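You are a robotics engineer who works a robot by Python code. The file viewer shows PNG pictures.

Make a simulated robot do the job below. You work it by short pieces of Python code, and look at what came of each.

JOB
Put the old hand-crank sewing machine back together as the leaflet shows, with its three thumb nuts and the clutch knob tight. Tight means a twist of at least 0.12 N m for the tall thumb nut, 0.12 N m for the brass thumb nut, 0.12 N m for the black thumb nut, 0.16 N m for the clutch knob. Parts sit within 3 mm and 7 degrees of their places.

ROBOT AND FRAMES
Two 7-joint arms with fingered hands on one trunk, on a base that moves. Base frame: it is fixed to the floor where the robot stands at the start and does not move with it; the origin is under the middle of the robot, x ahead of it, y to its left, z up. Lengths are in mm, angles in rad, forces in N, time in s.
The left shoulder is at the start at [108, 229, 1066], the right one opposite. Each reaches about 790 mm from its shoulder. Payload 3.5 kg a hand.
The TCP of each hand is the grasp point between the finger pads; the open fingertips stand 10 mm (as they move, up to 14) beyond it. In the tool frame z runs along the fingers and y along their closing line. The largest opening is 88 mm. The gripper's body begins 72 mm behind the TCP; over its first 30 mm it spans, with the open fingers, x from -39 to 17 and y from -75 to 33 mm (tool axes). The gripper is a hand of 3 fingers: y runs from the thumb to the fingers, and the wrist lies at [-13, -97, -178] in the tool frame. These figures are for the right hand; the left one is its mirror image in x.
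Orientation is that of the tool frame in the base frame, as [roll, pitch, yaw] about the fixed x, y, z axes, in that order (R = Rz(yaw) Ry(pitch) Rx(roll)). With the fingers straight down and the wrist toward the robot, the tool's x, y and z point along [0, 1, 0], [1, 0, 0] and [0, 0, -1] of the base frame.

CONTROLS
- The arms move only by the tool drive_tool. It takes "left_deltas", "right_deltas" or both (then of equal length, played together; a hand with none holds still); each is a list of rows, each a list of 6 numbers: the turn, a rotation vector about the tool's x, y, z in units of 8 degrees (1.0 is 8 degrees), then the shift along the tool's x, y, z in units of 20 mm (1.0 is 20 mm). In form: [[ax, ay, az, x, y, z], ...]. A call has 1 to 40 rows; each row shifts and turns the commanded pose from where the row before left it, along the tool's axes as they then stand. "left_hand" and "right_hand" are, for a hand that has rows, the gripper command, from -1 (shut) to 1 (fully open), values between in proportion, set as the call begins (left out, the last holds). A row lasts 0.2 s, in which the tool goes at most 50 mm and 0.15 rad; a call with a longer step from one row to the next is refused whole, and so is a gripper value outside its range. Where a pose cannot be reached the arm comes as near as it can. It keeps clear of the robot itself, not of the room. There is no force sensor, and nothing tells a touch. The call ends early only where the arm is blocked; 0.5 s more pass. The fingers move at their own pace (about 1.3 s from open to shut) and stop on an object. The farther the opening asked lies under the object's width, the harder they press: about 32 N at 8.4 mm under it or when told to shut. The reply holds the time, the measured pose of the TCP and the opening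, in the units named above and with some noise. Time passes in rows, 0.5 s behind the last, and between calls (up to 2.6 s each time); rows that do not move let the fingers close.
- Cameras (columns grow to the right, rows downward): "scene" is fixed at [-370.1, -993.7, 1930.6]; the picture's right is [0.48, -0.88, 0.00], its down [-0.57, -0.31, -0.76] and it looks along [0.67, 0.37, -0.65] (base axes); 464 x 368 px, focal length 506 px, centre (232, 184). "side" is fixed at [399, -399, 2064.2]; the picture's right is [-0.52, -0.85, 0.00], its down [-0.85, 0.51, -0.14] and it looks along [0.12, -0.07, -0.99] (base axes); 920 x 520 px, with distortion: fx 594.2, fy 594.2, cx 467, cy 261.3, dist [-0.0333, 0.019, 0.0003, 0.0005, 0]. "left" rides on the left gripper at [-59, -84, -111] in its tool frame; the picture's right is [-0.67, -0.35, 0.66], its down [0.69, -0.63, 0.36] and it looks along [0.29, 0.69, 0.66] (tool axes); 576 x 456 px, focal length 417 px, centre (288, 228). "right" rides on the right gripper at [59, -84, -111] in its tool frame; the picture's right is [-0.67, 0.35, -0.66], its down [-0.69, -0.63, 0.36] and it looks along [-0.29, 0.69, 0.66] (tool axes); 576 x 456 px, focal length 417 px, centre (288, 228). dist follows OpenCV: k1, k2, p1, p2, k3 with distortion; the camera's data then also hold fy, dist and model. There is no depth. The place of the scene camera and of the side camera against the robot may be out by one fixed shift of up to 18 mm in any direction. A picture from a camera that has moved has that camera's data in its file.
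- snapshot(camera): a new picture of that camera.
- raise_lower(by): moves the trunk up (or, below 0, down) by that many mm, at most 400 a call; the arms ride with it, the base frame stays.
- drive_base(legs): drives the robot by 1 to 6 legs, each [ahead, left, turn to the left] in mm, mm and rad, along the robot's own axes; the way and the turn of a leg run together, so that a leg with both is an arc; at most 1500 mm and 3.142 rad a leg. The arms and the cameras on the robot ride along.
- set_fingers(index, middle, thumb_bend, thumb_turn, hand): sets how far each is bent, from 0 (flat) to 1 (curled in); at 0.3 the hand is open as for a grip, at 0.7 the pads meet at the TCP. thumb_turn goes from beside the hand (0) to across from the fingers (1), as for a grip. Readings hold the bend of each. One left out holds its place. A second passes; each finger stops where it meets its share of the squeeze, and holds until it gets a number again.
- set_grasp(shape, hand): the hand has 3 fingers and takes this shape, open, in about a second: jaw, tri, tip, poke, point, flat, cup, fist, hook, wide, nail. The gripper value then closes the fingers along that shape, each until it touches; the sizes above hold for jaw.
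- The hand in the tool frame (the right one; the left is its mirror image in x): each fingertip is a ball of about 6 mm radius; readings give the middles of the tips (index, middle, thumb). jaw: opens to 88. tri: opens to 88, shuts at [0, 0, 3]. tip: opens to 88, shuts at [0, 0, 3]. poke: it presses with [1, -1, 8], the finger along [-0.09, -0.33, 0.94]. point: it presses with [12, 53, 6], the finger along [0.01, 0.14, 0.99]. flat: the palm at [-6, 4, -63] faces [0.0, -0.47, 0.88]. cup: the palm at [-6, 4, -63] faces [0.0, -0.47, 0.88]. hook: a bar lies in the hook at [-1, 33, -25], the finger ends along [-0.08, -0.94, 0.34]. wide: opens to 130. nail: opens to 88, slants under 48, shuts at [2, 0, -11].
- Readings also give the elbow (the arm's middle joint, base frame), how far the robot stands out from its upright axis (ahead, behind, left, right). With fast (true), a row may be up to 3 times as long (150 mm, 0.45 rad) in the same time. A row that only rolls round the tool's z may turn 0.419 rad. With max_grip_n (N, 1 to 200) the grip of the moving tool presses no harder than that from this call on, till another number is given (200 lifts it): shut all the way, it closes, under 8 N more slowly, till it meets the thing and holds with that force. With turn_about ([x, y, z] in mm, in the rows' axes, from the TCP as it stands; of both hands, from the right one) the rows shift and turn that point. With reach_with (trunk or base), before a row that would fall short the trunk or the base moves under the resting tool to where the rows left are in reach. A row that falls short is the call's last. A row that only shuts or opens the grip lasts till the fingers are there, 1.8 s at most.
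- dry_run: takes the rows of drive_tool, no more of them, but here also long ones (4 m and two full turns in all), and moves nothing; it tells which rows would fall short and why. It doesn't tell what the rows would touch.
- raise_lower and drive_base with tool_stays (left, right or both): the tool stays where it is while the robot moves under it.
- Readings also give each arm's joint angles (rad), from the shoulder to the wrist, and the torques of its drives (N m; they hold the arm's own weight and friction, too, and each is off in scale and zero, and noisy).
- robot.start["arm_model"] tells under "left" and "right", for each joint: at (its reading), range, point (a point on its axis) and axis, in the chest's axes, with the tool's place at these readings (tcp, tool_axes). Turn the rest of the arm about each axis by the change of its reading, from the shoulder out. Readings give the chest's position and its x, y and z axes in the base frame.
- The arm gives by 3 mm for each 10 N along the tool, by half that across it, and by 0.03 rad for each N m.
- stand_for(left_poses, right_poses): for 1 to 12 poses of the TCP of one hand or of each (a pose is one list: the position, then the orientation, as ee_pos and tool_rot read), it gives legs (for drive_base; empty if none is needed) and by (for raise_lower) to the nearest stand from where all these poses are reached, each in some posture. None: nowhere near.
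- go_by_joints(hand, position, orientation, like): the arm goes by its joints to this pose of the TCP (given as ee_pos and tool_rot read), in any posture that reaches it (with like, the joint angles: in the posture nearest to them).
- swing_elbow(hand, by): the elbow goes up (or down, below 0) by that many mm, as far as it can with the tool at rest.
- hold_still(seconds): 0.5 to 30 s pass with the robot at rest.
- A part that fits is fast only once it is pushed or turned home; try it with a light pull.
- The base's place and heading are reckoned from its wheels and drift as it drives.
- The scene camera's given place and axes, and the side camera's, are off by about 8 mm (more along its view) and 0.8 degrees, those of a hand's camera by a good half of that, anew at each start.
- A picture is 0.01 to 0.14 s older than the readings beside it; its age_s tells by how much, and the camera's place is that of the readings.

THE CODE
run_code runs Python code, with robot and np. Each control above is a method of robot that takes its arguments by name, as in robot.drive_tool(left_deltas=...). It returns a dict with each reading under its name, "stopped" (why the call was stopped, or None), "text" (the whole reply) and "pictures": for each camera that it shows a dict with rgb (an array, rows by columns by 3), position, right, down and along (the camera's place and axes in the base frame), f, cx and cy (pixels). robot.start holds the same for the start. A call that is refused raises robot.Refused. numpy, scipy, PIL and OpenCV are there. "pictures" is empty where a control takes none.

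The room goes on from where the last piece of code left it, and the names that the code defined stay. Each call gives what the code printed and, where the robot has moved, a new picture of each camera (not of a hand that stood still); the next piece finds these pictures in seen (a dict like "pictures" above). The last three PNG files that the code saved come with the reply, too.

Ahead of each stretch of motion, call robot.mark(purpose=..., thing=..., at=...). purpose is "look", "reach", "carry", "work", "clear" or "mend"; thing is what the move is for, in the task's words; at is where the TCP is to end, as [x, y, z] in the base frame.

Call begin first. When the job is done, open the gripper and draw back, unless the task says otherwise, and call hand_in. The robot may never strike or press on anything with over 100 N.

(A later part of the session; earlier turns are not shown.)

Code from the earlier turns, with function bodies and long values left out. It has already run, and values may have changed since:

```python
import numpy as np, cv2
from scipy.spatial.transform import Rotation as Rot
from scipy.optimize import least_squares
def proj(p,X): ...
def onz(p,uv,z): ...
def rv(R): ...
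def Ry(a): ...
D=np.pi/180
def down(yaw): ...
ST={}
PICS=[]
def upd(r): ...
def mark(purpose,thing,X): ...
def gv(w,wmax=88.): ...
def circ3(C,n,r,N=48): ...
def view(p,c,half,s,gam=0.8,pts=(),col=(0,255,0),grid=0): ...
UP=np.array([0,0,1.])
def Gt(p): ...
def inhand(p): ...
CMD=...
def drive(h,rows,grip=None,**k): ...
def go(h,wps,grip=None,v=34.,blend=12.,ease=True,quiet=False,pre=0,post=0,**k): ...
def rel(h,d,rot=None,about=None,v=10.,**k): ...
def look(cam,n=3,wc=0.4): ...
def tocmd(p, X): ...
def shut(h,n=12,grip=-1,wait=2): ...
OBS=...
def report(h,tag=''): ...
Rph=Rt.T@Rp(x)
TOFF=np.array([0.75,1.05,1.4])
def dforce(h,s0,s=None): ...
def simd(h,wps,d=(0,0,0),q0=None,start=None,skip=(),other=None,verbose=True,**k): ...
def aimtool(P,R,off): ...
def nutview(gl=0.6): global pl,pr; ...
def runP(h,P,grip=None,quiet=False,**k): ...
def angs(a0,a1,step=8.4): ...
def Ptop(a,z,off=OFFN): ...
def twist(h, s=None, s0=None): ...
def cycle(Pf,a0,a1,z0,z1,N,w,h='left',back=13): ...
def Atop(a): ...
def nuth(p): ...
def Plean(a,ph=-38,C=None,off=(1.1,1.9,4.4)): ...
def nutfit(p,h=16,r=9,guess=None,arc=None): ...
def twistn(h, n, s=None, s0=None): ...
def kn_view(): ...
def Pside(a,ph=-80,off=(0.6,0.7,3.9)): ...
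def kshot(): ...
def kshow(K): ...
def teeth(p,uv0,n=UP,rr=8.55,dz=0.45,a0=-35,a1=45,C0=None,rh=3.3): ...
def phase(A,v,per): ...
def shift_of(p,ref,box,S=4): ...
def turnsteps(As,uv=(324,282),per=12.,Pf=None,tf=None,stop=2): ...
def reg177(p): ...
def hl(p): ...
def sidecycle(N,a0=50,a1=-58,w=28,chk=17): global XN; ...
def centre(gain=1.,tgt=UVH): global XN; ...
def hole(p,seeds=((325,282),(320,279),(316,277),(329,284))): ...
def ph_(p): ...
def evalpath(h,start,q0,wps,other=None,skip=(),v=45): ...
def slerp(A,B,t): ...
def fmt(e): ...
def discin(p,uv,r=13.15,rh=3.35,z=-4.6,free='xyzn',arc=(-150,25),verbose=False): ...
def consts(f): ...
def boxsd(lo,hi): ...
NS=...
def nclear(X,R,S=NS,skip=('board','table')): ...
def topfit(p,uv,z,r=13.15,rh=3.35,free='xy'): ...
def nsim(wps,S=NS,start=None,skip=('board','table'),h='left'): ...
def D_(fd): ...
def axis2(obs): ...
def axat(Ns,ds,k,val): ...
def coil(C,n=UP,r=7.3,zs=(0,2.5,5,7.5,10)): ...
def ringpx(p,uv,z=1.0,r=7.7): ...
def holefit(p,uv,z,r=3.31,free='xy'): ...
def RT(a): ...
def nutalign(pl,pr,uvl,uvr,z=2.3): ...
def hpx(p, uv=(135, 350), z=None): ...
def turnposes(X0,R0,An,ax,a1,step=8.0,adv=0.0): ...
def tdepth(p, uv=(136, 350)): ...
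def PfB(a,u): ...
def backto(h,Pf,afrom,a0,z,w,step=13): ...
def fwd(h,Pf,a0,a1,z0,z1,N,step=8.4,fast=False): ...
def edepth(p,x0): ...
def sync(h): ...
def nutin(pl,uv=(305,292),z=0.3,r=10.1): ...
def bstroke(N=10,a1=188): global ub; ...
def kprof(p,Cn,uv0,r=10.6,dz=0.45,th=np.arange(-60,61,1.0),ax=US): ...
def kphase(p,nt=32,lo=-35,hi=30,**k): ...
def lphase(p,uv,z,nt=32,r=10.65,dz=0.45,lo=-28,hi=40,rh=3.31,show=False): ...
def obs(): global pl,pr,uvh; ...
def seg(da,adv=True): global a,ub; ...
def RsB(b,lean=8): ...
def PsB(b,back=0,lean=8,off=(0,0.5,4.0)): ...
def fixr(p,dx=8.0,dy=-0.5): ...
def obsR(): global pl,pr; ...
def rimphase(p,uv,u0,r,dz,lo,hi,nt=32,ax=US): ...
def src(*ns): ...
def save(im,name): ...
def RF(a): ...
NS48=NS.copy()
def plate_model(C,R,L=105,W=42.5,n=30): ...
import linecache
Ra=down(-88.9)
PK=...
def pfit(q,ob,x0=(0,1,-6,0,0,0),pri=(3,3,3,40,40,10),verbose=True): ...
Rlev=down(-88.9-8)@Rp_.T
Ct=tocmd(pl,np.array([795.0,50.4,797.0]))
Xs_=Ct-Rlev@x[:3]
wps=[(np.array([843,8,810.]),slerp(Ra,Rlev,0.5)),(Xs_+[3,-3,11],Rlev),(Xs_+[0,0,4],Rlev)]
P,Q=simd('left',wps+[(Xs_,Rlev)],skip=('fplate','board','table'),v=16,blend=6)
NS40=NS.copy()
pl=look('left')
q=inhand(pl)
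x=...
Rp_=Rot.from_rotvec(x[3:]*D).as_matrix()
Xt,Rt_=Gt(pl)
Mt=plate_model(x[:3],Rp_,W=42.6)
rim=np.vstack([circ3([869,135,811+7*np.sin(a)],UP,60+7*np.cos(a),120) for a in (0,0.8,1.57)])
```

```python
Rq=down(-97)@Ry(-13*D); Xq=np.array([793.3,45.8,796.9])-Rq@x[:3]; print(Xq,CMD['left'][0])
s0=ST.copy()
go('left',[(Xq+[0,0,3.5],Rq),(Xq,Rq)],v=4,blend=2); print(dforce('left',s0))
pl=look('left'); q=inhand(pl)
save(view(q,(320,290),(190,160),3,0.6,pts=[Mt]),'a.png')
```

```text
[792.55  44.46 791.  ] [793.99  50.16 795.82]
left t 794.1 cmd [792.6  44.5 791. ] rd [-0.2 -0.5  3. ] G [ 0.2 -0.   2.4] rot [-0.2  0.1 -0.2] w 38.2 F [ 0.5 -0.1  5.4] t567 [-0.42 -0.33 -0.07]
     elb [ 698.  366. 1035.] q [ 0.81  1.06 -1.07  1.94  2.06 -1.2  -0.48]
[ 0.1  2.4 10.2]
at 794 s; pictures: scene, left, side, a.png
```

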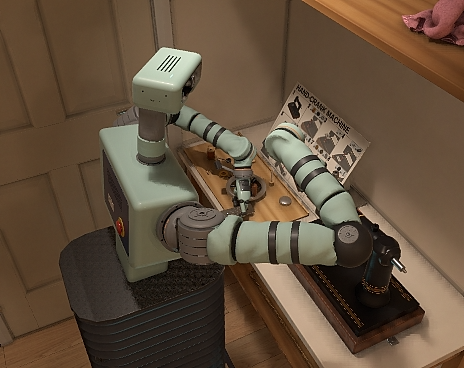

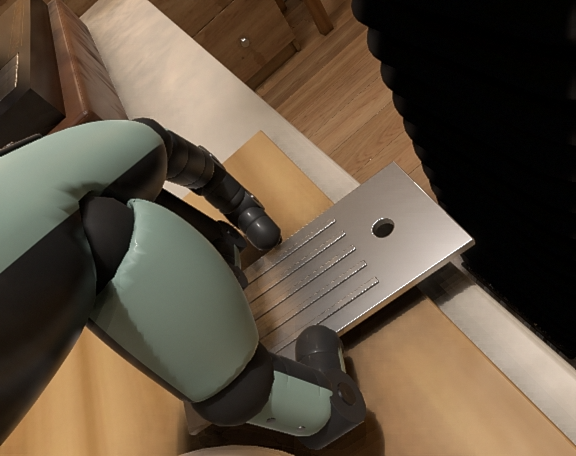

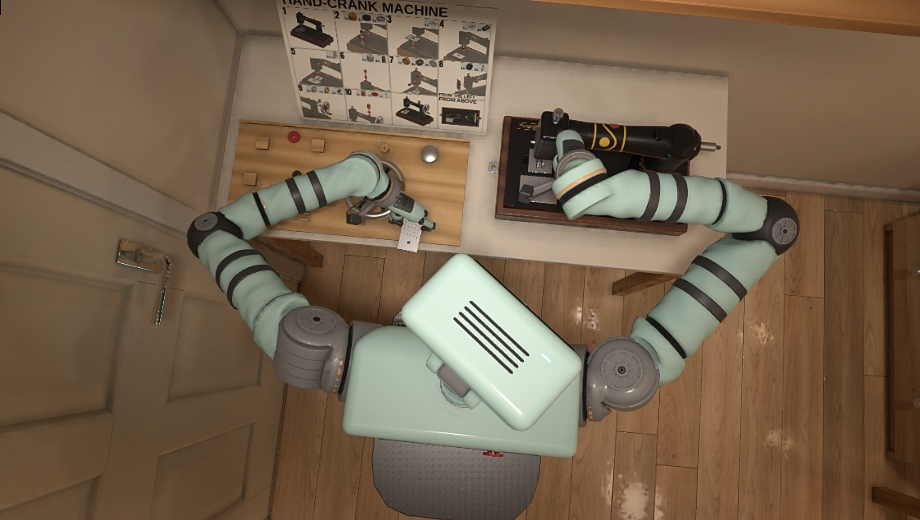

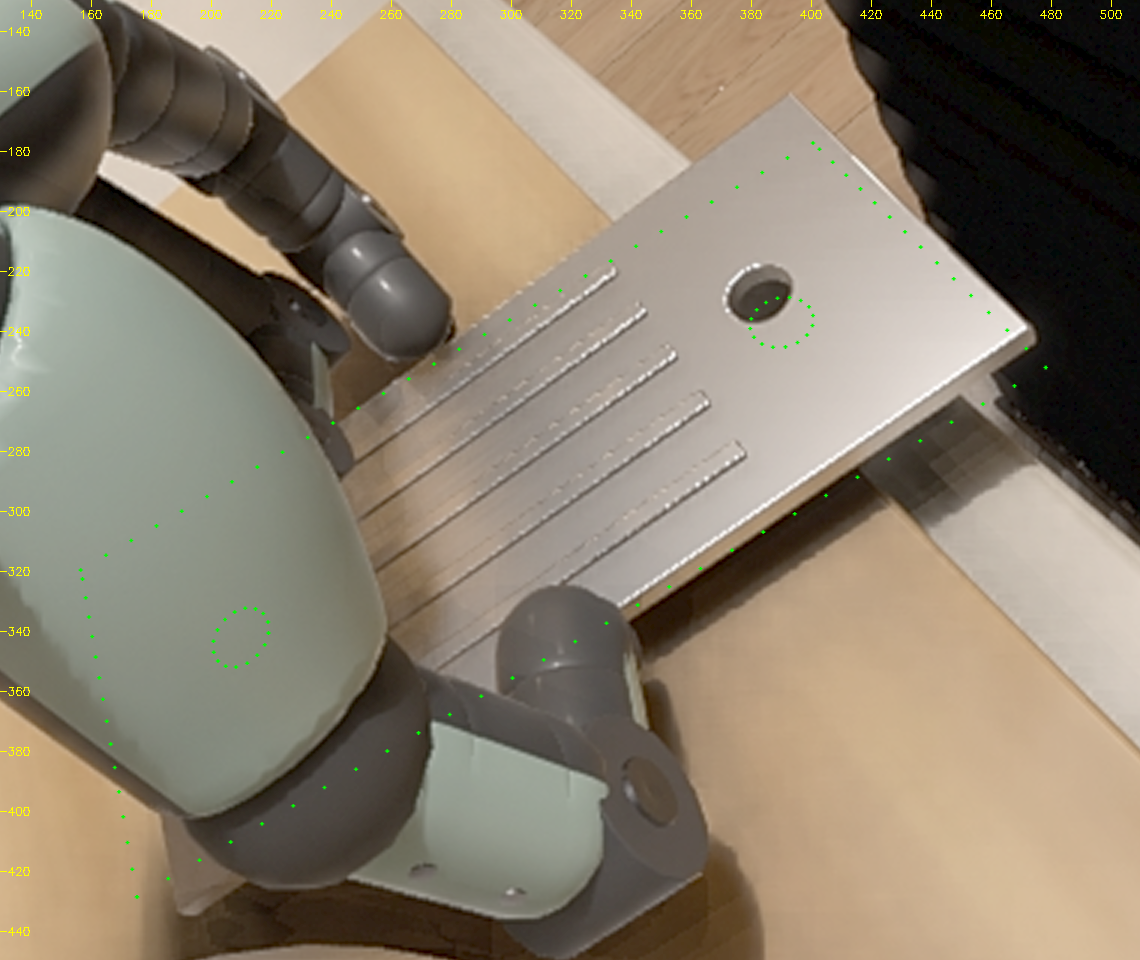

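```python
x=pfit(q,{'a':(393.3,160.7),'b':(473,238.3),'h':(382.5,227),'r1':(334,218.7),'r2':(344,232),'r3':(354.3,246.3),'r4':(365.3,262),'r5':(377,279),'c':(190,433.5)},x0=x)
Rp_=Rot.from_rotvec(x[3:]*D).as_matrix(); Xt,Rt_=Gt(pl); Mt=plate_model(x[:3],Rp_,W=42.6)
print('centre',Xt+Rt_@x[:3],[(k,(Xt+Rt_@(x[:3]+Rp_@(np.array(PK[k])+[0,0,3]))).round(1)) for k in 'abcd'])
# bars in an earlier picture of the same approach
pb=[p for p in PICS if p['cam']=='left' and abs(p['st']['clock']-789.4)<0.05][-1]
for z in (794,795.5):
    print(z,[onz(pb,uv,z).round(1).tolist() for uv in [(490,303),(500.5,295),(532,354),(545,343.5),(535.5,270),(547,261)]])
```

```text
[-0.71 -0.85 -6.06  0.52 13.92 -1.55] [ 0.2  0.8  0.4 -2.8  1.2 -0.  -1.2 -0.3 -1.1  0.  -0.9  0.1 -0.3  0.2  0.6  0.4  0.2 -0.3]
centre [793.33  45.06 798.68] [('a', array([739. ,  29.1, 794.7])), ('b', array([743.2,  71.5, 795.1])), ('c', array([847.7,  61.1, 796.7])), ('d', array([843.5,  18.7, 796.3]))]
794 [[803.9, 42.4, 794.0], [800.4, 42.3, 794.0], [804.3, 58.3, 794.0], [800.3, 58.0, 794.0], [789.7, 42.6, 794.0], [786.1, 42.5, 794.0]]
795.5 [[803.7, 43.0, 795.5], [800.3, 42.9, 795.5], [804.1, 58.7, 795.5], [800.2, 58.4, 795.5], [789.7, 43.2, 795.5], [786.2, 43.1, 795.5]]
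at 794 s; pictures: none, as the robot has not moved
```

```python
X0,R0=CMD['left']
go('left',[(X0+[0.3,3.0,1.6],R0)],v=3,quiet=True); report('left')
mark('clear','face plate',[795,46,829])
drive('left',[[0]*6],grip=gv(47)); print(ST['left_width'],sync('left'))
pl=look('left'); q=inhand(pl)
save(view(q,(320,290),(190,160),3,0.6,pts=[Mt]),'a.png')
```

```text
left t 795.2 cmd [792.9  47.5 792.6] rd [ 0.4 -1.2  1.2] G [-0.8  0.9  1.5] rot [-0.2  0.2 -0.2] w 37.7 F [-0.1 -1.8  0.8] t567 [-0.18 -0.21 -0.05]
45.6 (array([-0.4, -0.2,  0.2]), array([-0.,  0., -0.]))
at 797 s; pictures: scene, left, side, a.png
```

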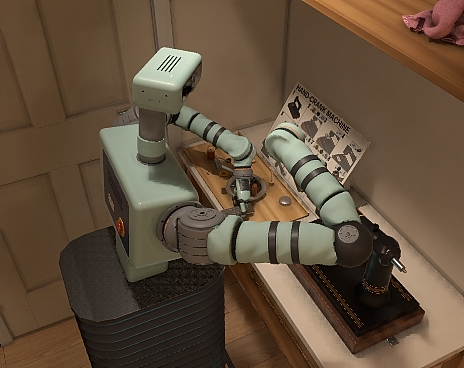

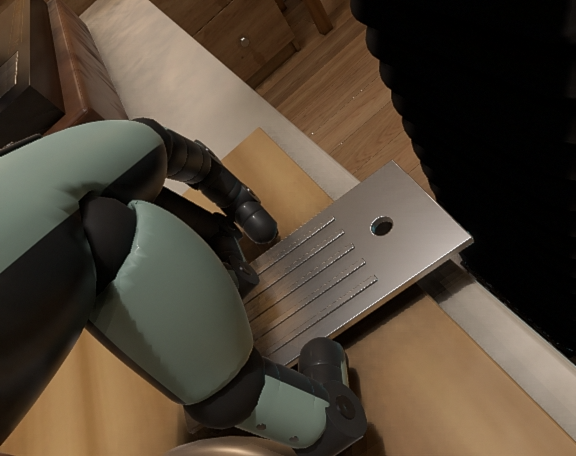

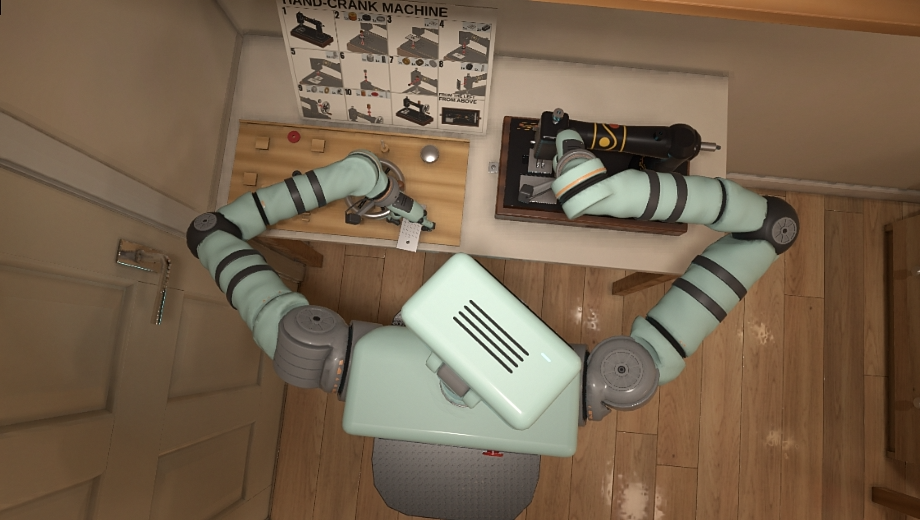

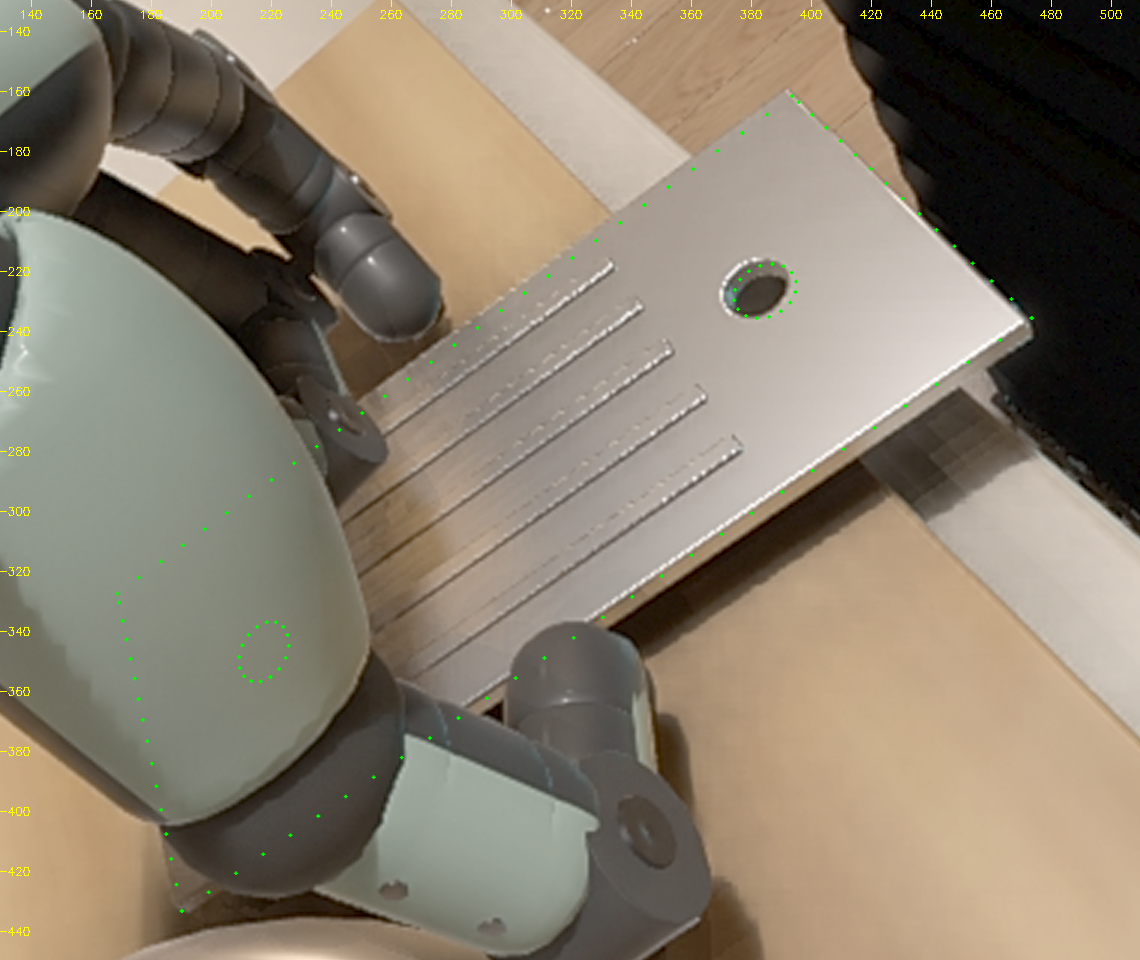

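```python
X0,R0=CMD['left']; Rg_=down(-95.7)
Xh=np.array([790.,46.5,829])
go('left',[(X0+[0,0,9],R0),(Xh,Rg_)],v=14,blend=4)
mark('reach','face plate',[790,47,801])
upd(robot.set_grasp(shape='tri',hand='left')); print(ST['left_width'],ST['left_fingertips'],sync('left'))
pl=look('left')
Rw_=down(-95.7); Mw=plate_model([793,47.5,798.5],Rw_,W=42.6)
save(view(pl,(380,300),(170,150),3.5,0.6,pts=[Mw]),'a.png')
```

```text
left t 798.7 cmd [790.   46.5 829. ] rd [ 0.3 -1.1  0. ] G [ 0.3 -1.2 -0.4] rot [ 0.2  0.1 -0.1] w 46.3 F [ 0.2 -2.2 -1.8] t567 [-0.01 -0.1   0.01]
     elb [ 674.  387. 1059.] q [ 0.77  1.18 -0.99  2.19  1.8  -1.05 -0.39]
82.4 [[-6.1, 49.1, 2.4], [8.5, 45.7, 3.1], [0.1, -49.3, 1.9]] (array([ 0.3, -0.2,  0.2]), array([ 0., -0., -0.]))
at 800 s; pictures: scene, left, side, a.png
```

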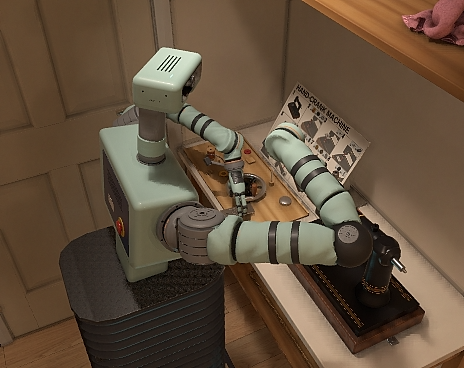

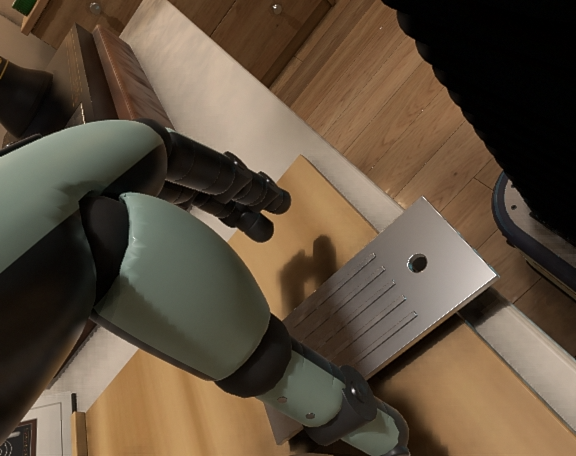

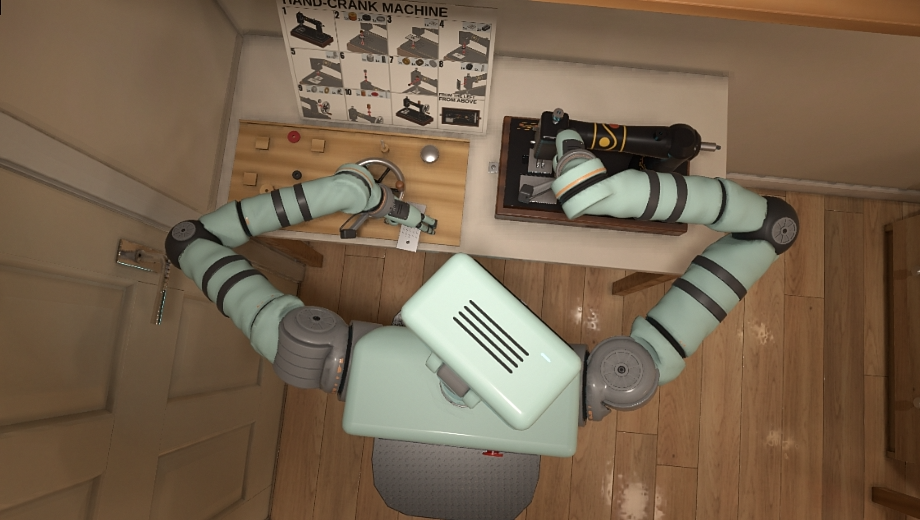

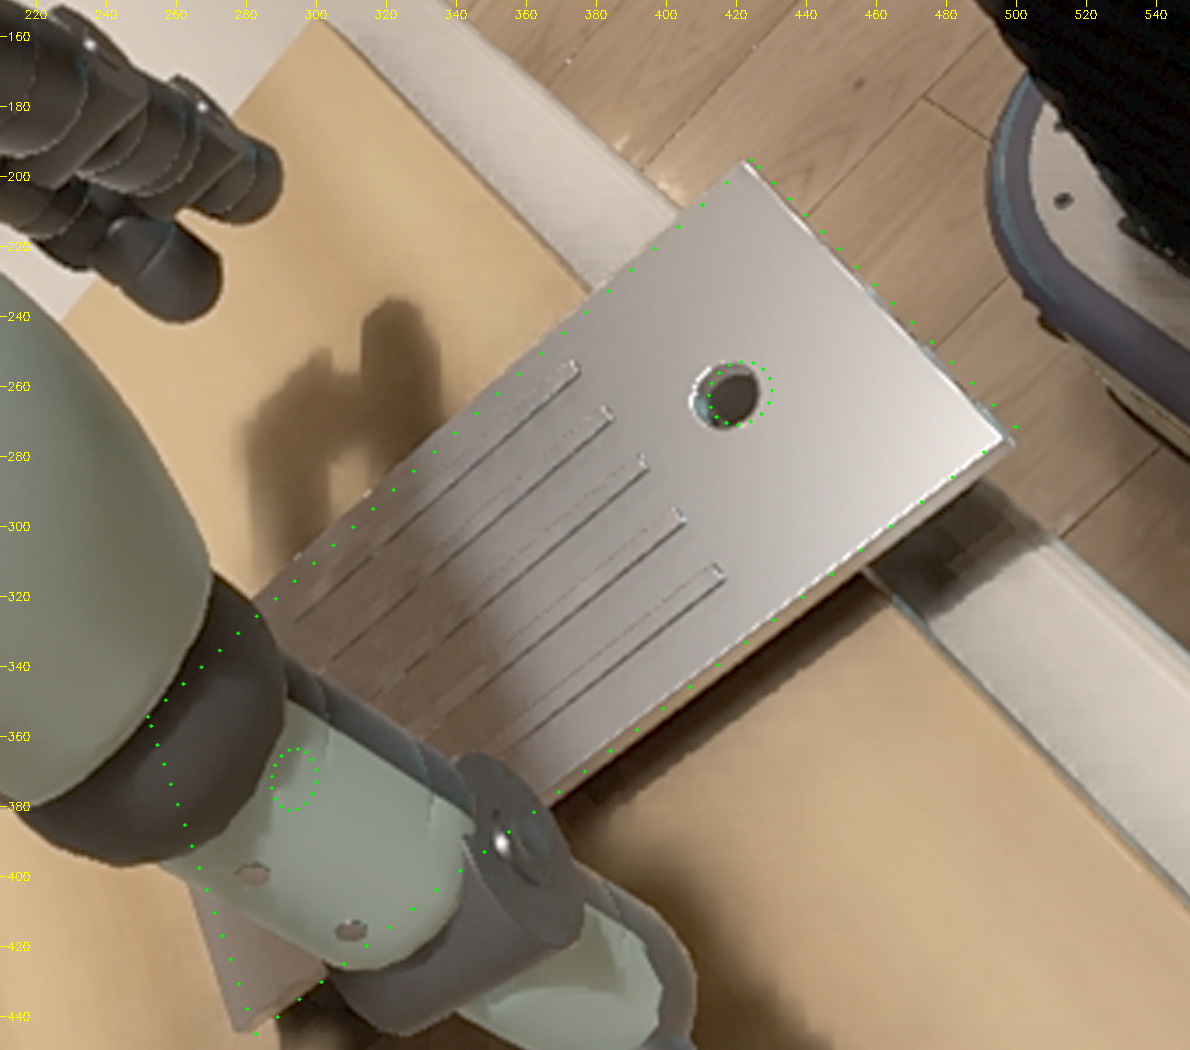

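```python
q=inhand(pl)
def byclock(t): return [p for p in PICS if p['cam']=='left' and abs(p['st']['clock']-t)<0.06][0]
OB=[(inhand(byclock(789.4)),{'a':(396.5,167.5),'b':(475,245),'h':(385.5,231.7),'r1':(337,221.5),'r2':(346.7,235),'r3':(356.7,249.5),'r4':(367.5,265),'r5':(379.2,282),'c':(186,431)},[-0.5,-0.6,-5,0,17,-1.3]),
(inhand(byclock(791.8)),{'a':(400.5,176.5),'b':(477.5,254),'h':(388,237.7),'r1':(339.5,225.5),'r2':(349,238.7),'r3':(359,253),'r4':(369.7,268.5),'r5':(381.3,285),'c':(175,429)},[-0.5,-0.6,-5,0,22,-1.3]),
(inhand(byclock(794.1)),{'a':(393.3,160.7),'b':(473,238.3),'h':(382.5,227),'r1':(334,218.7),'r2':(344,232),'r3':(354.3,246.3),'r4':(365.3,262),'r5':(377,279),'c':(190,433.5)},[-0.5,-0.6,-5,0,13,-1.3]),
(q,{'a':(422.5,195.7),'b':(497.3,274.3),'h':(417,262.5),'r1':(374.3,254),'r2':(383.5,267.3),'r3':(394,281.3),'r4':(404.3,296.3),'r5':(415.7,312.7),'c':(277,443.5)},[3,0,30,0,0,0])]
def mk(g):
    L,W,H,Rr,sp,rz=g
    d={'a':(-L/2,W/2,0),'b':(-L/2,-W/2,0),'h':(-H,0,0),'c':(L/2,-W/2,0),'d':(L/2,W/2,0),'h2':(H,0,0)}
    for i in range(5): d['r%d'%(i+1)]=(-Rr,(2-i)*sp,rz)
    return d
def rr(z):
    K=mk(z[:6]);o=[]
    for j,(qq,ob,_) in enumerate(OB):
        x_=z[6+6*j:12+6*j];R=Rot.from_rotvec(x_[3:]*D).as_matrix()
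        o+=[(proj(qq,x_[:3]+R@np.array(K[k],float)).ravel()-uv)/0.5 for k,uv in ob.items()]
    return np.r_[np.concatenate(o),(z[2]-35)/0.05,z[27]/0.5,z[28]/0.5]
f=least_squares(rr,np.r_[105,42.6,35,23,7.8,-0.5,np.concatenate([o[2] for o in OB])],loss='soft_l1')
print(f.x[:6].round(2),f.x[6:].reshape(-1,6).round(2),np.abs(f.fun).mean()*0.5)
PK=mk(f.x[:6]); PL,PW=f.x[:2]; x=f.x[-6:]
Xt,Rt_=Gt(pl); Cw=Xt+Rt_@x[:3]; print(Cw,Xt,tocmd(pl,Cw))
```

```text
[105.78  43.36  35.    23.86   7.56  -0.9 ] [[ 0.35 -0.01 -4.4   0.14 16.08 -0.39]
 [ 0.19 -0.69 -5.1   1.04 21.25 -0.43]
 [ 0.13 -0.27 -5.46  0.02 13.01 -0.64]
 [ 3.84 -0.82 30.12 -0.06  0.43  0.94]] 0.1579694929107378
[794.13  46.29 798.76] [790.29  45.8  828.9 ] [794.14  46.77 799.09]
at 800 s; pictures: none, as the robot has not moved
```

```python
Rg_=down(-96.6); Xg=aimtool(np.array([794.1,46.5,0]),Rg_,(4.5,1.0,0)); Xg[2]=801.2
s0=ST.copy()
go('left',[(Xg+[0,0,12],Rg_),(Xg,Rg_)],grip=gv(53),v=8,blend=4,pre=2); print(dforce('left',s0),ST['left_fingertips'])
pl=look('left'); q=inhand(pl); Xt,Rt_=Gt(pl)
xe=np.r_[Rt_.T@(Cw-Xt),0,0,0]; print(xe)
save(view(q,(330,285),(170,160),3.5,0.6,pts=[plate_model(xe[:3],np.eye(3),PL,PW),np.array(ST['left_fingertips'])+TOFF]),'a.png')
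```

```text
left t 802.3 cmd [789.7  48.  801.2] rd [-1.1 -1.  -1.1] G [ 0.2 -0.2 -2. ] rot [-0.1  0.  -0.1] w 52.8 F [ 0.  -1.  -0.6] t567 [-0.03 -0.06  0.03]
     elb [ 668.  384. 1043.] q [ 0.72  1.14 -1.01  2.13  1.77 -1.03 -0.47]
[0.1 0.1 0.5] [[-7.6, 31.4, 4.0], [7.2, 32.2, 3.2], [0.3, -33.2, 3.3]]
[4.78 0.81 1.52 0.   0.   0.  ]
at 802 s; pictures: scene, left, side, a.png
```

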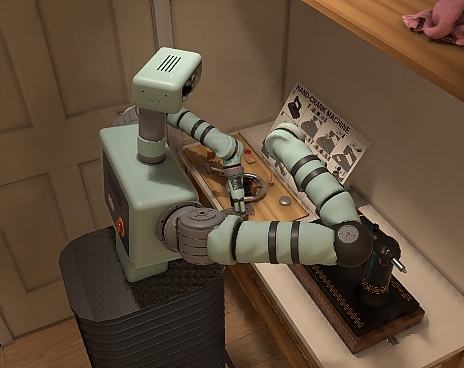

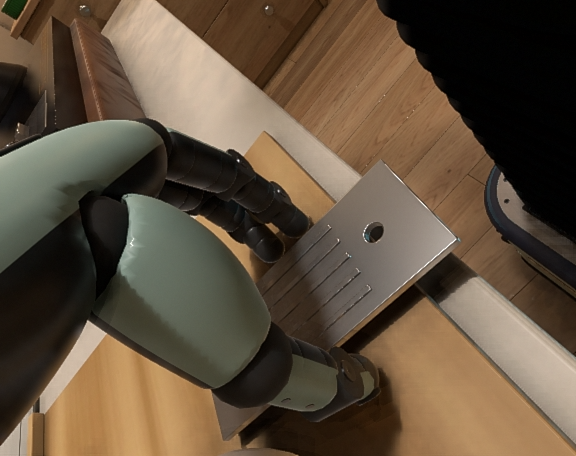

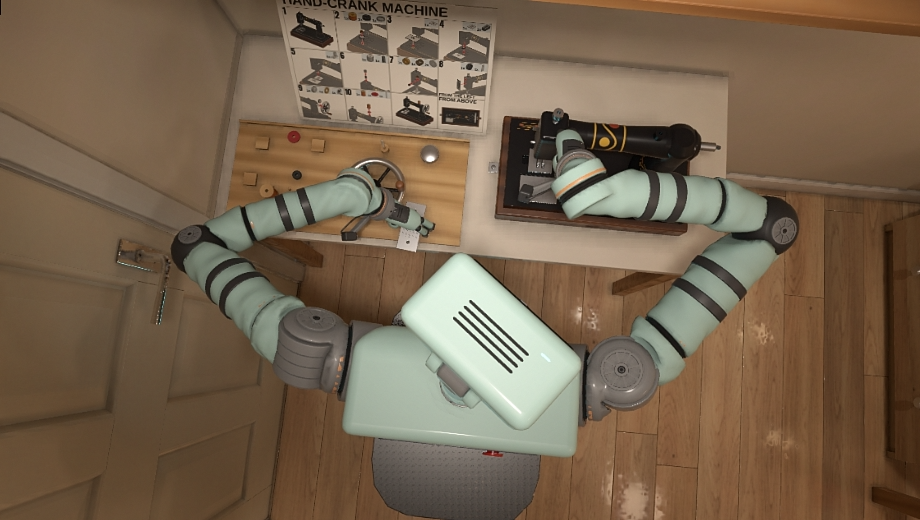

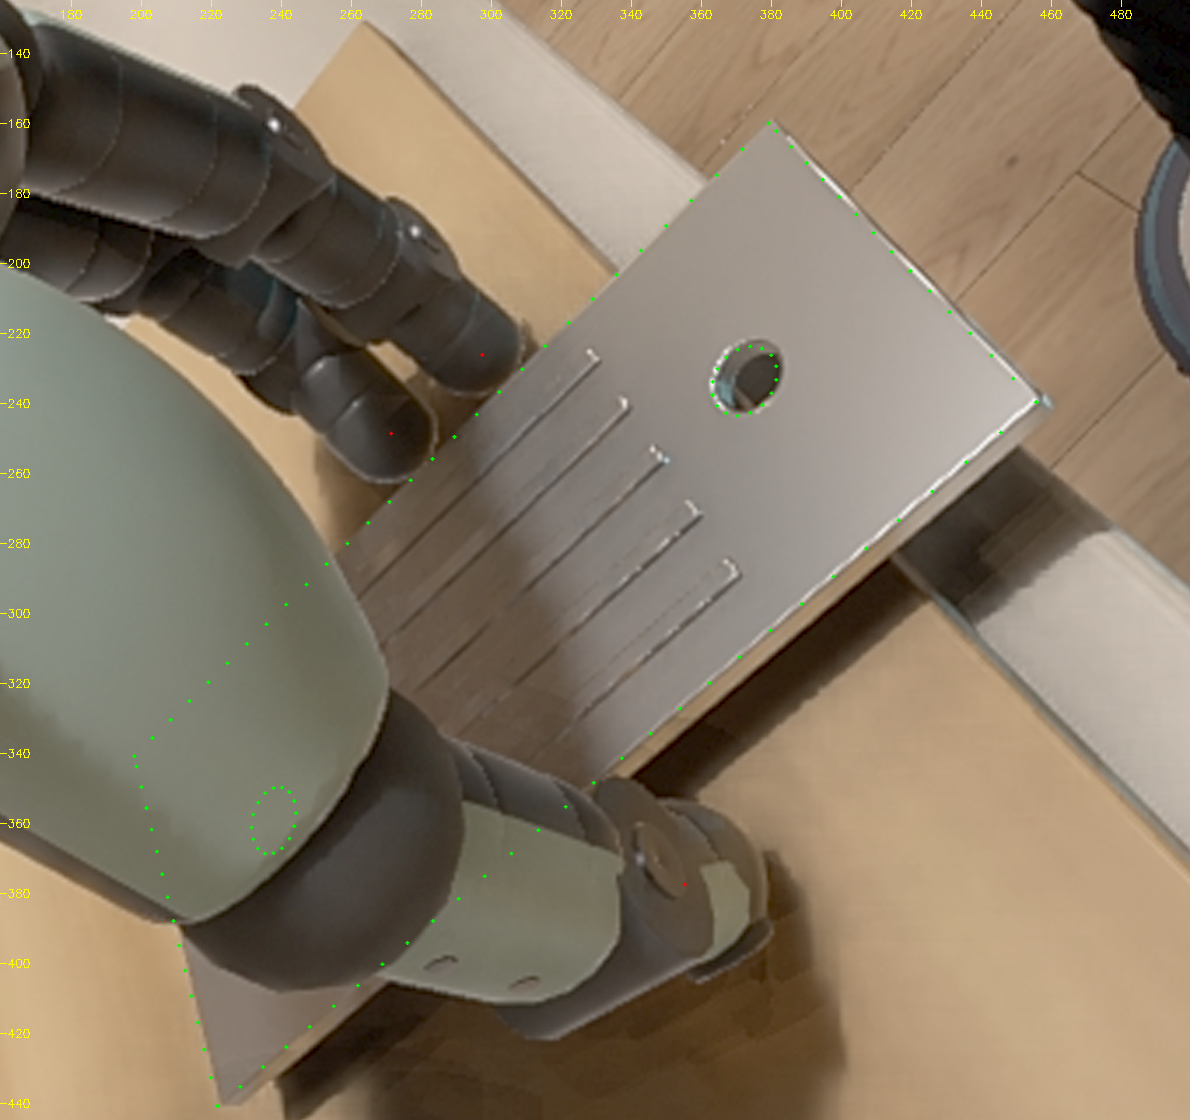

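```python
x=pfit(q,{'a':(380.5,158.7),'b':(457.3,237.7),'h':(373.2,232.3),'r1':(329.3,226.3),'r2':(338.3,240),'r3':(348,254.5),'r4':(358,269.7),'r5':(369,286.7),'c':(222.5,440.3)},x0=xe,pri=(3,3,3,0.5,0.5,3))
dz=2.7-x[2]; print(dz)
rel('left',np.array([0,0,np.clip(dz,0,1.3)]),v=3.0,quiet=True)
shut('left',12)
pl=look('left'); q=inhand(pl); report('left')
save(view(q,(330,285),(170,160),3.5,0.6,pts=[plate_model(x[:3]+[0,0,dz],np.eye(3),PL,PW),np.array(ST['left_fingertips'])+TOFF]),'a.png')
```

```text
[ 4.25  0.59  1.46  0.38 -0.06 -0.09] [-0.1  0.2 -0.2  0.4  0.1  0.1  0.  -0.4 -0.1 -0.5 -0.2 -0.4  0.1  0.1  0.3  0.1  0.   0.2]
1.2398467277366148
width 39.7 [[-7.1, 25.1, 2.9], [6.4, 26.3, 3.1], [0.2, -27.4, 3.2]] t 803.9
left t 803.9 cmd [789.7  48.  802.4] rd [-0.5  0.1  0.3] G [ 0.2  0.8 -0.4] rot [-0.  -0.  -0.2] w 39.7 F [ 0.3 -0.9 -1.2] t567 [0.1  0.02 0.  ]
at 804 s; pictures: scene, left, side, a.png
```

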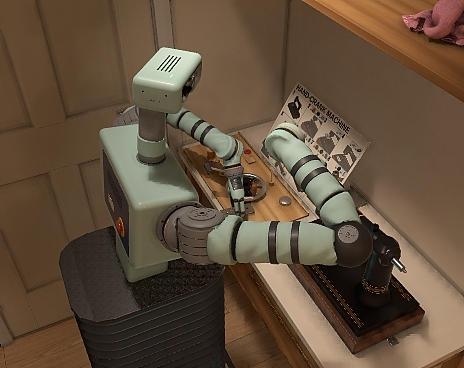

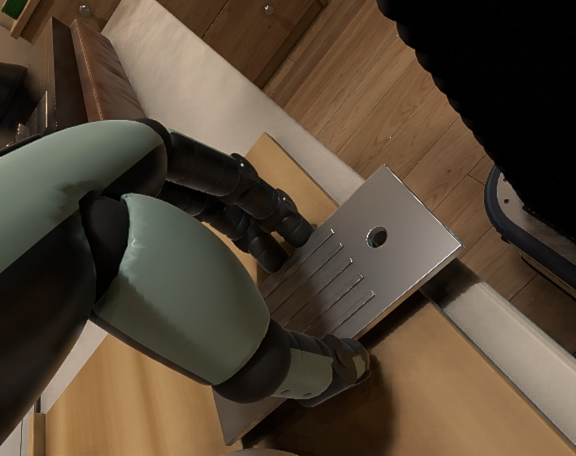

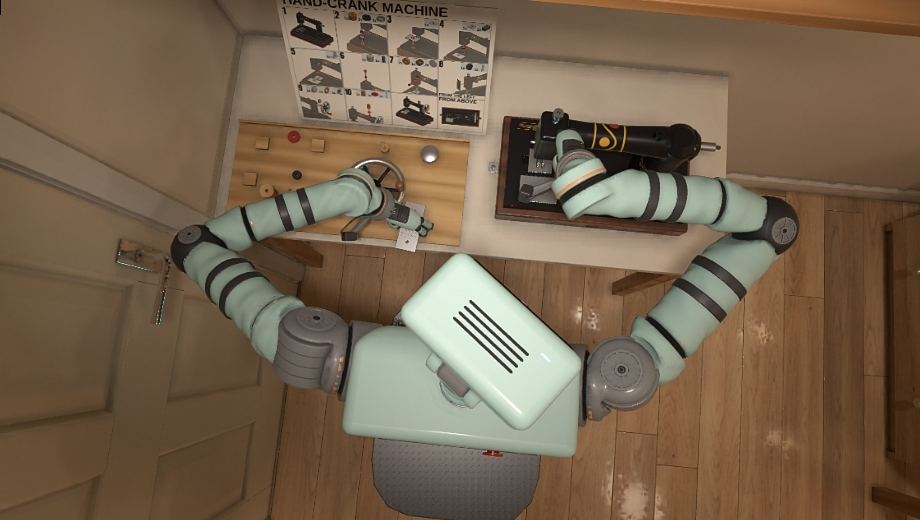

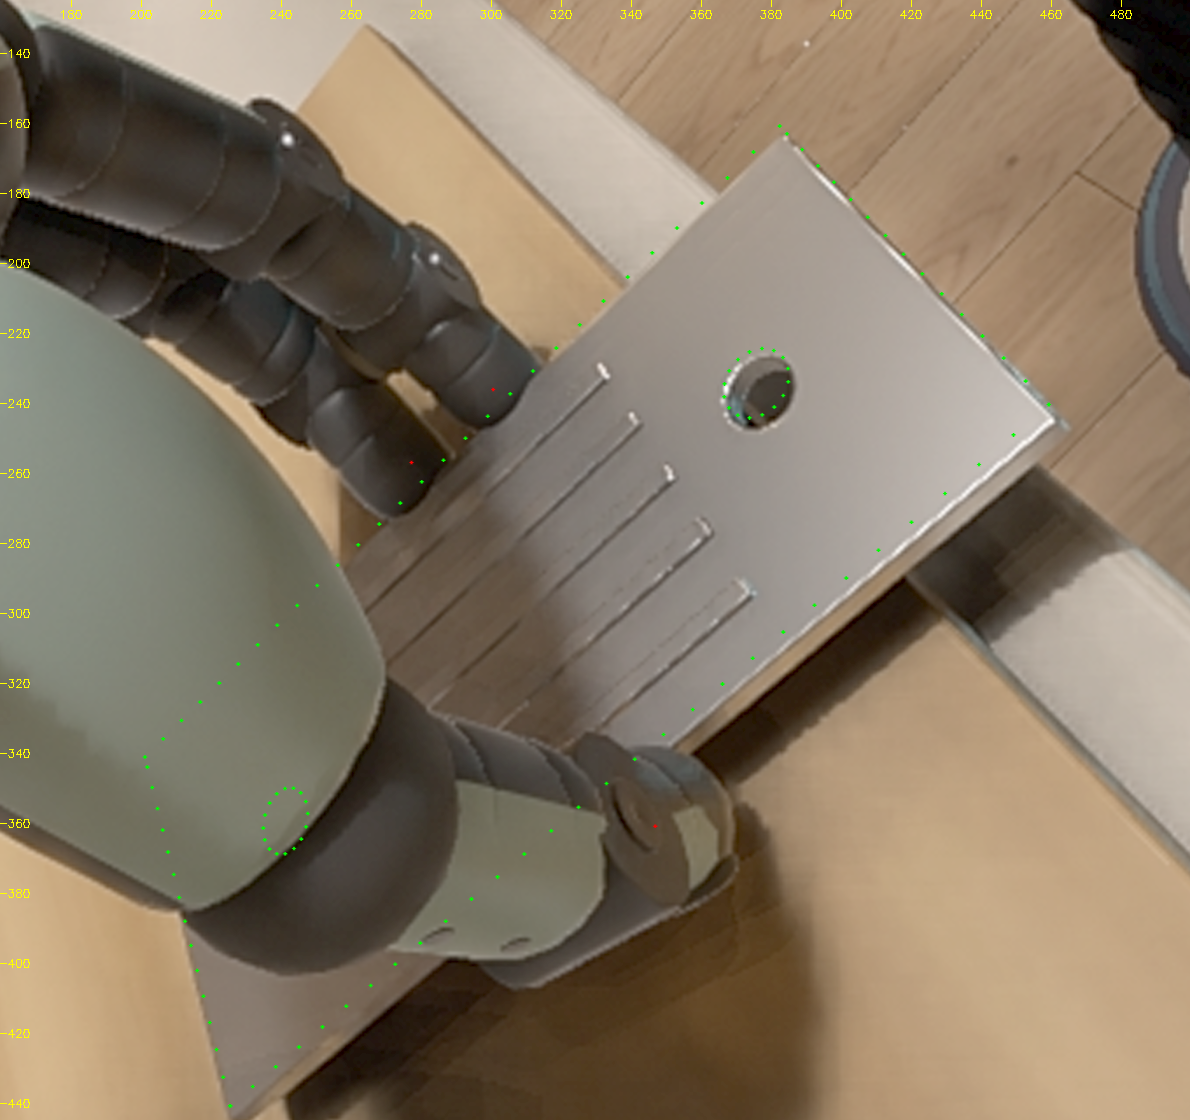

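```python
mark('carry','face plate',[945,-187,1004])
X0,R0=CMD['left']
go('left',[(X0+[0,-1,10],R0),(np.array([806,22,832.]),R0)],v=14,blend=5); print(ST['left_fingertips'])
pp=pl; pl=look('left'); q=inhand(pl)
def track(p0,p1,uvs,half=9,rng=10):
    g0=p0['rgb'].astype(np.float32).mean(2);g1=p1['rgb'].astype(np.float32).mean(2);out={}
    for k,(u,v) in uvs.items():
        u0,v0=int(round(u)),int(round(v))
        T_=g0[v0-half:v0+half+1,u0-half:u0+half+1];S_=g1[v0-half-rng:v0+half+rng+1,u0-half-rng:u0+half+rng+1]
        m=cv2.matchTemplate(S_,T_,cv2.TM_CCOEFF_NORMED);m=cv2.resize(m,None,fx=5,fy=5,interpolation=cv2.INTER_CUBIC);j,i=np.unravel_index(m.argmax(),m.shape)
        out[k]=(round(u+(i+0.5)/5-0.5-rng,1),round(v+(j+0.5)/5-0.5-rng,1),round(float(m.max()),2))
    return out
print(track(pp,pl,{'h':(376.3,237),'r1':(332,231),'r3':(351,260),'r5':(373,293)}))
save(view(q,(340,300),(160,156),3.5,0.6),'a.png')
```

```text
left t 805.4 cmd [806.  22. 832.] rd [ 0.9  0.3 -0.5] G [0.4 0.9 0.1] rot [-0.   0.  -0.2] w 32.2 F [-0.4 -0.6 -1.6] t567 [ 0.05  0.11 -0.05]
     elb [ 696.  370. 1046.] q [ 0.84  1.09 -1.01  2.13  1.8  -1.09 -0.35]
[[-7.9, 20.9, 3.4], [8.0, 21.2, 3.0], [0.0, -23.8, 1.8]]
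{'h': (np.float64(382.7), np.float64(246.2), 0.53), 'r1': (np.float64(338.6), np.float64(239.8), 0.51), 'r3': (np.float64(349.6), np.float64(255.8), 0.64), 'r5': (np.float64(375.2), np.float64(288.2), 0.73)}
at 805 s; pictures: scene, left, side, a.png
```

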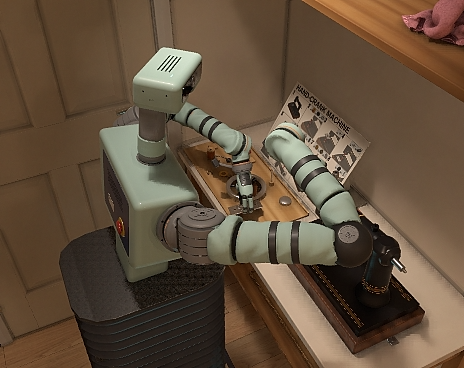

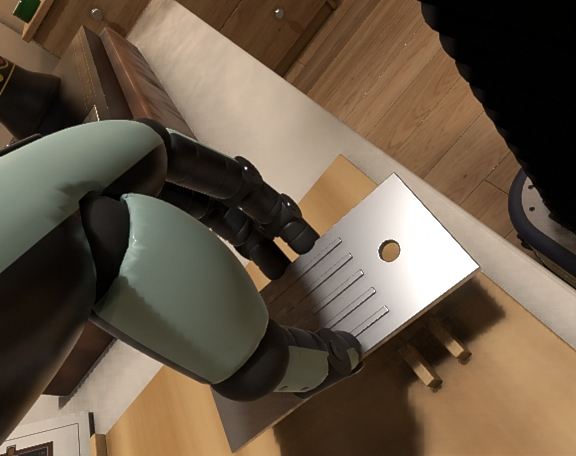

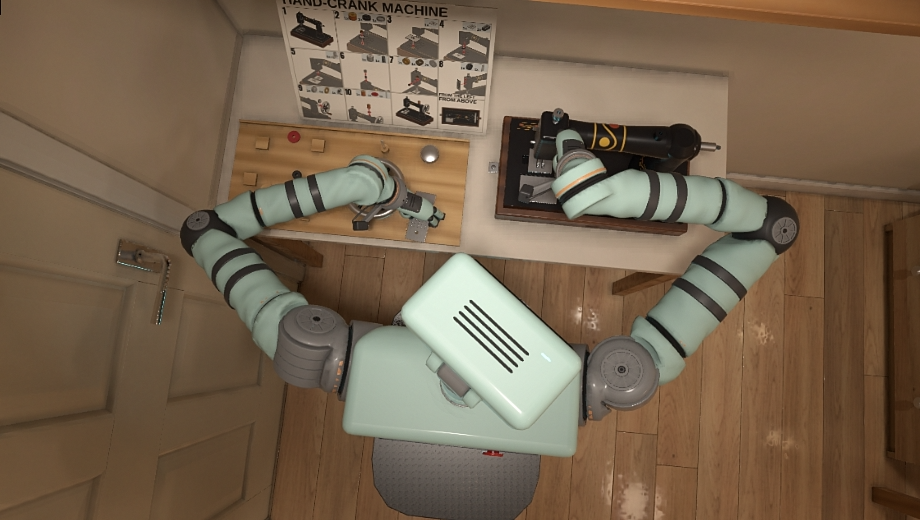

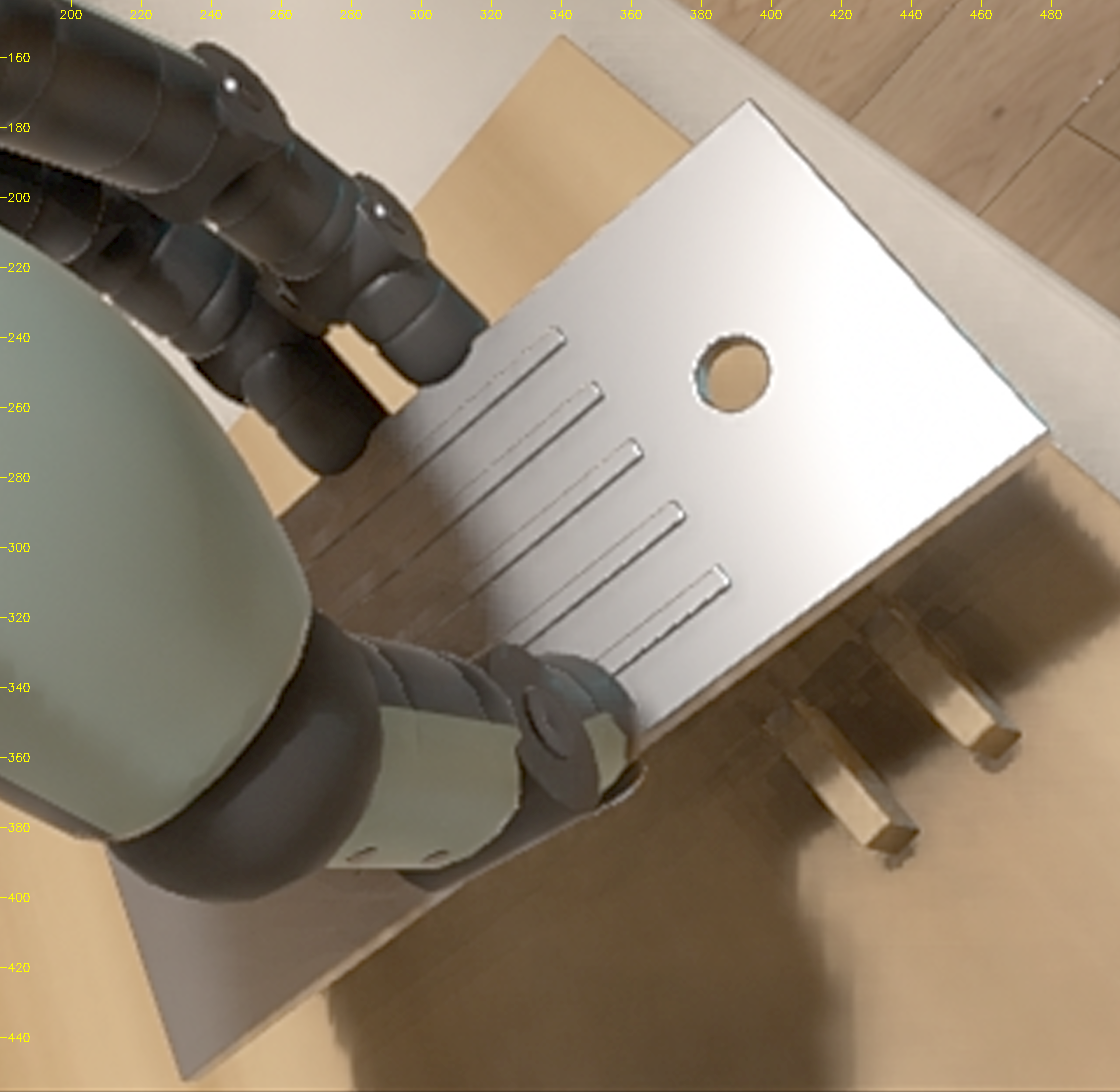

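```python
p2=look('left'); print(p2['st']['clock'],np.abs(p2['rgb'].astype(int)-pl['rgb'])[160:340,330:490].mean())
x2=pfit(q,{'a':(394,171.7),'b':(479,266),'h':(389,250),'r1':(340,238.5),'r2':(351,254.5),'r3':(362,271),'r4':(374,288.7),'r5':(387,307.7),'c':(232,451.5)},x0=x,pri=(5,5,5,20,20,10))
R_=Rot.from_rotvec(x2[3:]*D).as_matrix()
for xx in (-7,0,8):
    print(xx,[(x2[:3]+R_@np.array([xx-x2[0],s*PW/2,zz])).round(1).tolist() for s in(1,-1) for zz in (0,3)])
print(np.array(ST['left_fingertips'])+TOFF)
save(view(q,(320,310),(70,75),8,0.55,pts=[np.array(ST['left_fingertips'])+TOFF,plate_model(x2[:3],R_,PL,PW,60)]),'a.png')
```

```text
805.4 3.898414351851852
[ 4.71 -4.36  4.89 -8.04  2.22  1.69] [ 0.1  0.1  0.3 -0.1 -0.2  0.4  0.   0.1 -0.3 -0.2 -0.  -0.1  0.  -0.  -0.1 -0.1  0.1 -0. ]
-7 [[-7.7, 16.8, 2.4], [-7.6, 17.2, 5.3], [-6.3, -26.1, 8.4], [-6.2, -25.7, 11.4]]
0 [[-0.7, 17.0, 2.1], [-0.6, 17.4, 5.0], [0.7, -25.9, 8.1], [0.8, -25.5, 11.1]]
8 [[7.3, 17.2, 1.7], [7.4, 17.6, 4.7], [8.7, -25.7, 7.8], [8.8, -25.3, 10.7]]
[[ -7.15  21.95   4.8 ]
 [  8.75  22.25   4.4 ]
 [  0.75 -22.75   3.2 ]]
at 805 s; pictures: a.png
```

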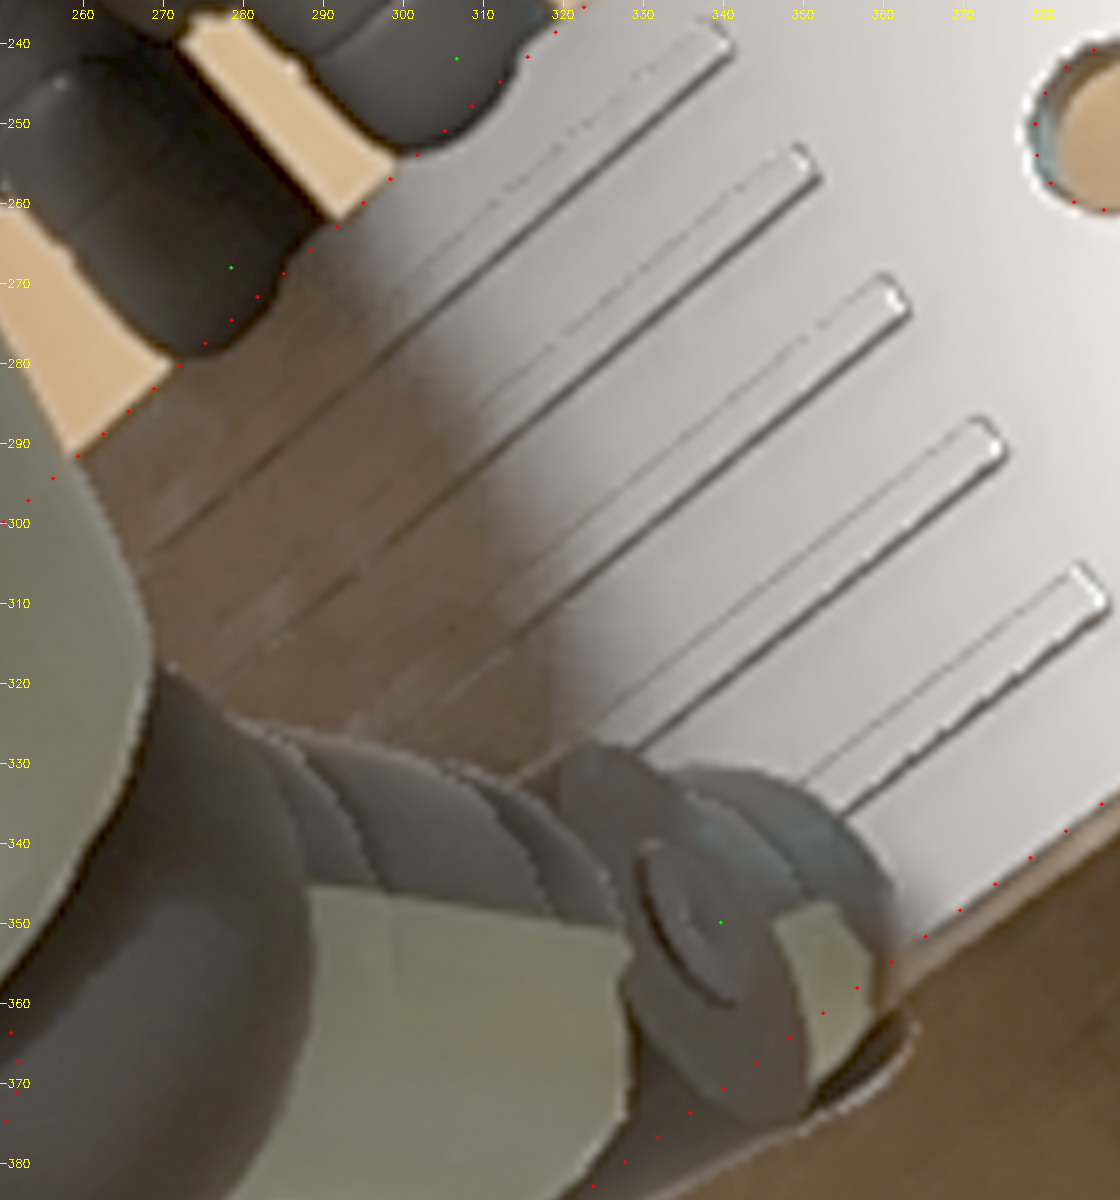

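```python
mark('mend','face plate',[813,9,800.5])
X0,R0=CMD['left']
runP('left',[(np.array([809,16,826.]),R0),(np.array([812,10.5,815.]),R0),(np.array([813,9,805.]),R0),(np.array([813,9,800.7]),R0)]); print(ST['left_fingertips'])
pl=look('left'); q=inhand(pl)
save(view(q,(340,300),(170,156),3.5,0.6),'a.png')
```

```text
left t 806.5 cmd [813.    9.  800.7] rd [ 0.5  1.3 -0.3] G [-0.8  1.3 -1. ] rot [-0.1  0.  -0.1] w 31.0 F [-0.4  0.4  0.4] t567 [-0.    0.11 -0.01]
     q [ 0.81  1.01 -1.05  2.04  1.74 -1.07 -0.39]
[[-6.2, 21.4, 2.8], [8.0, 21.2, 3.0], [-1.4, -23.7, 4.3]]
at 807 s; pictures: scene, left, side, a.png
```

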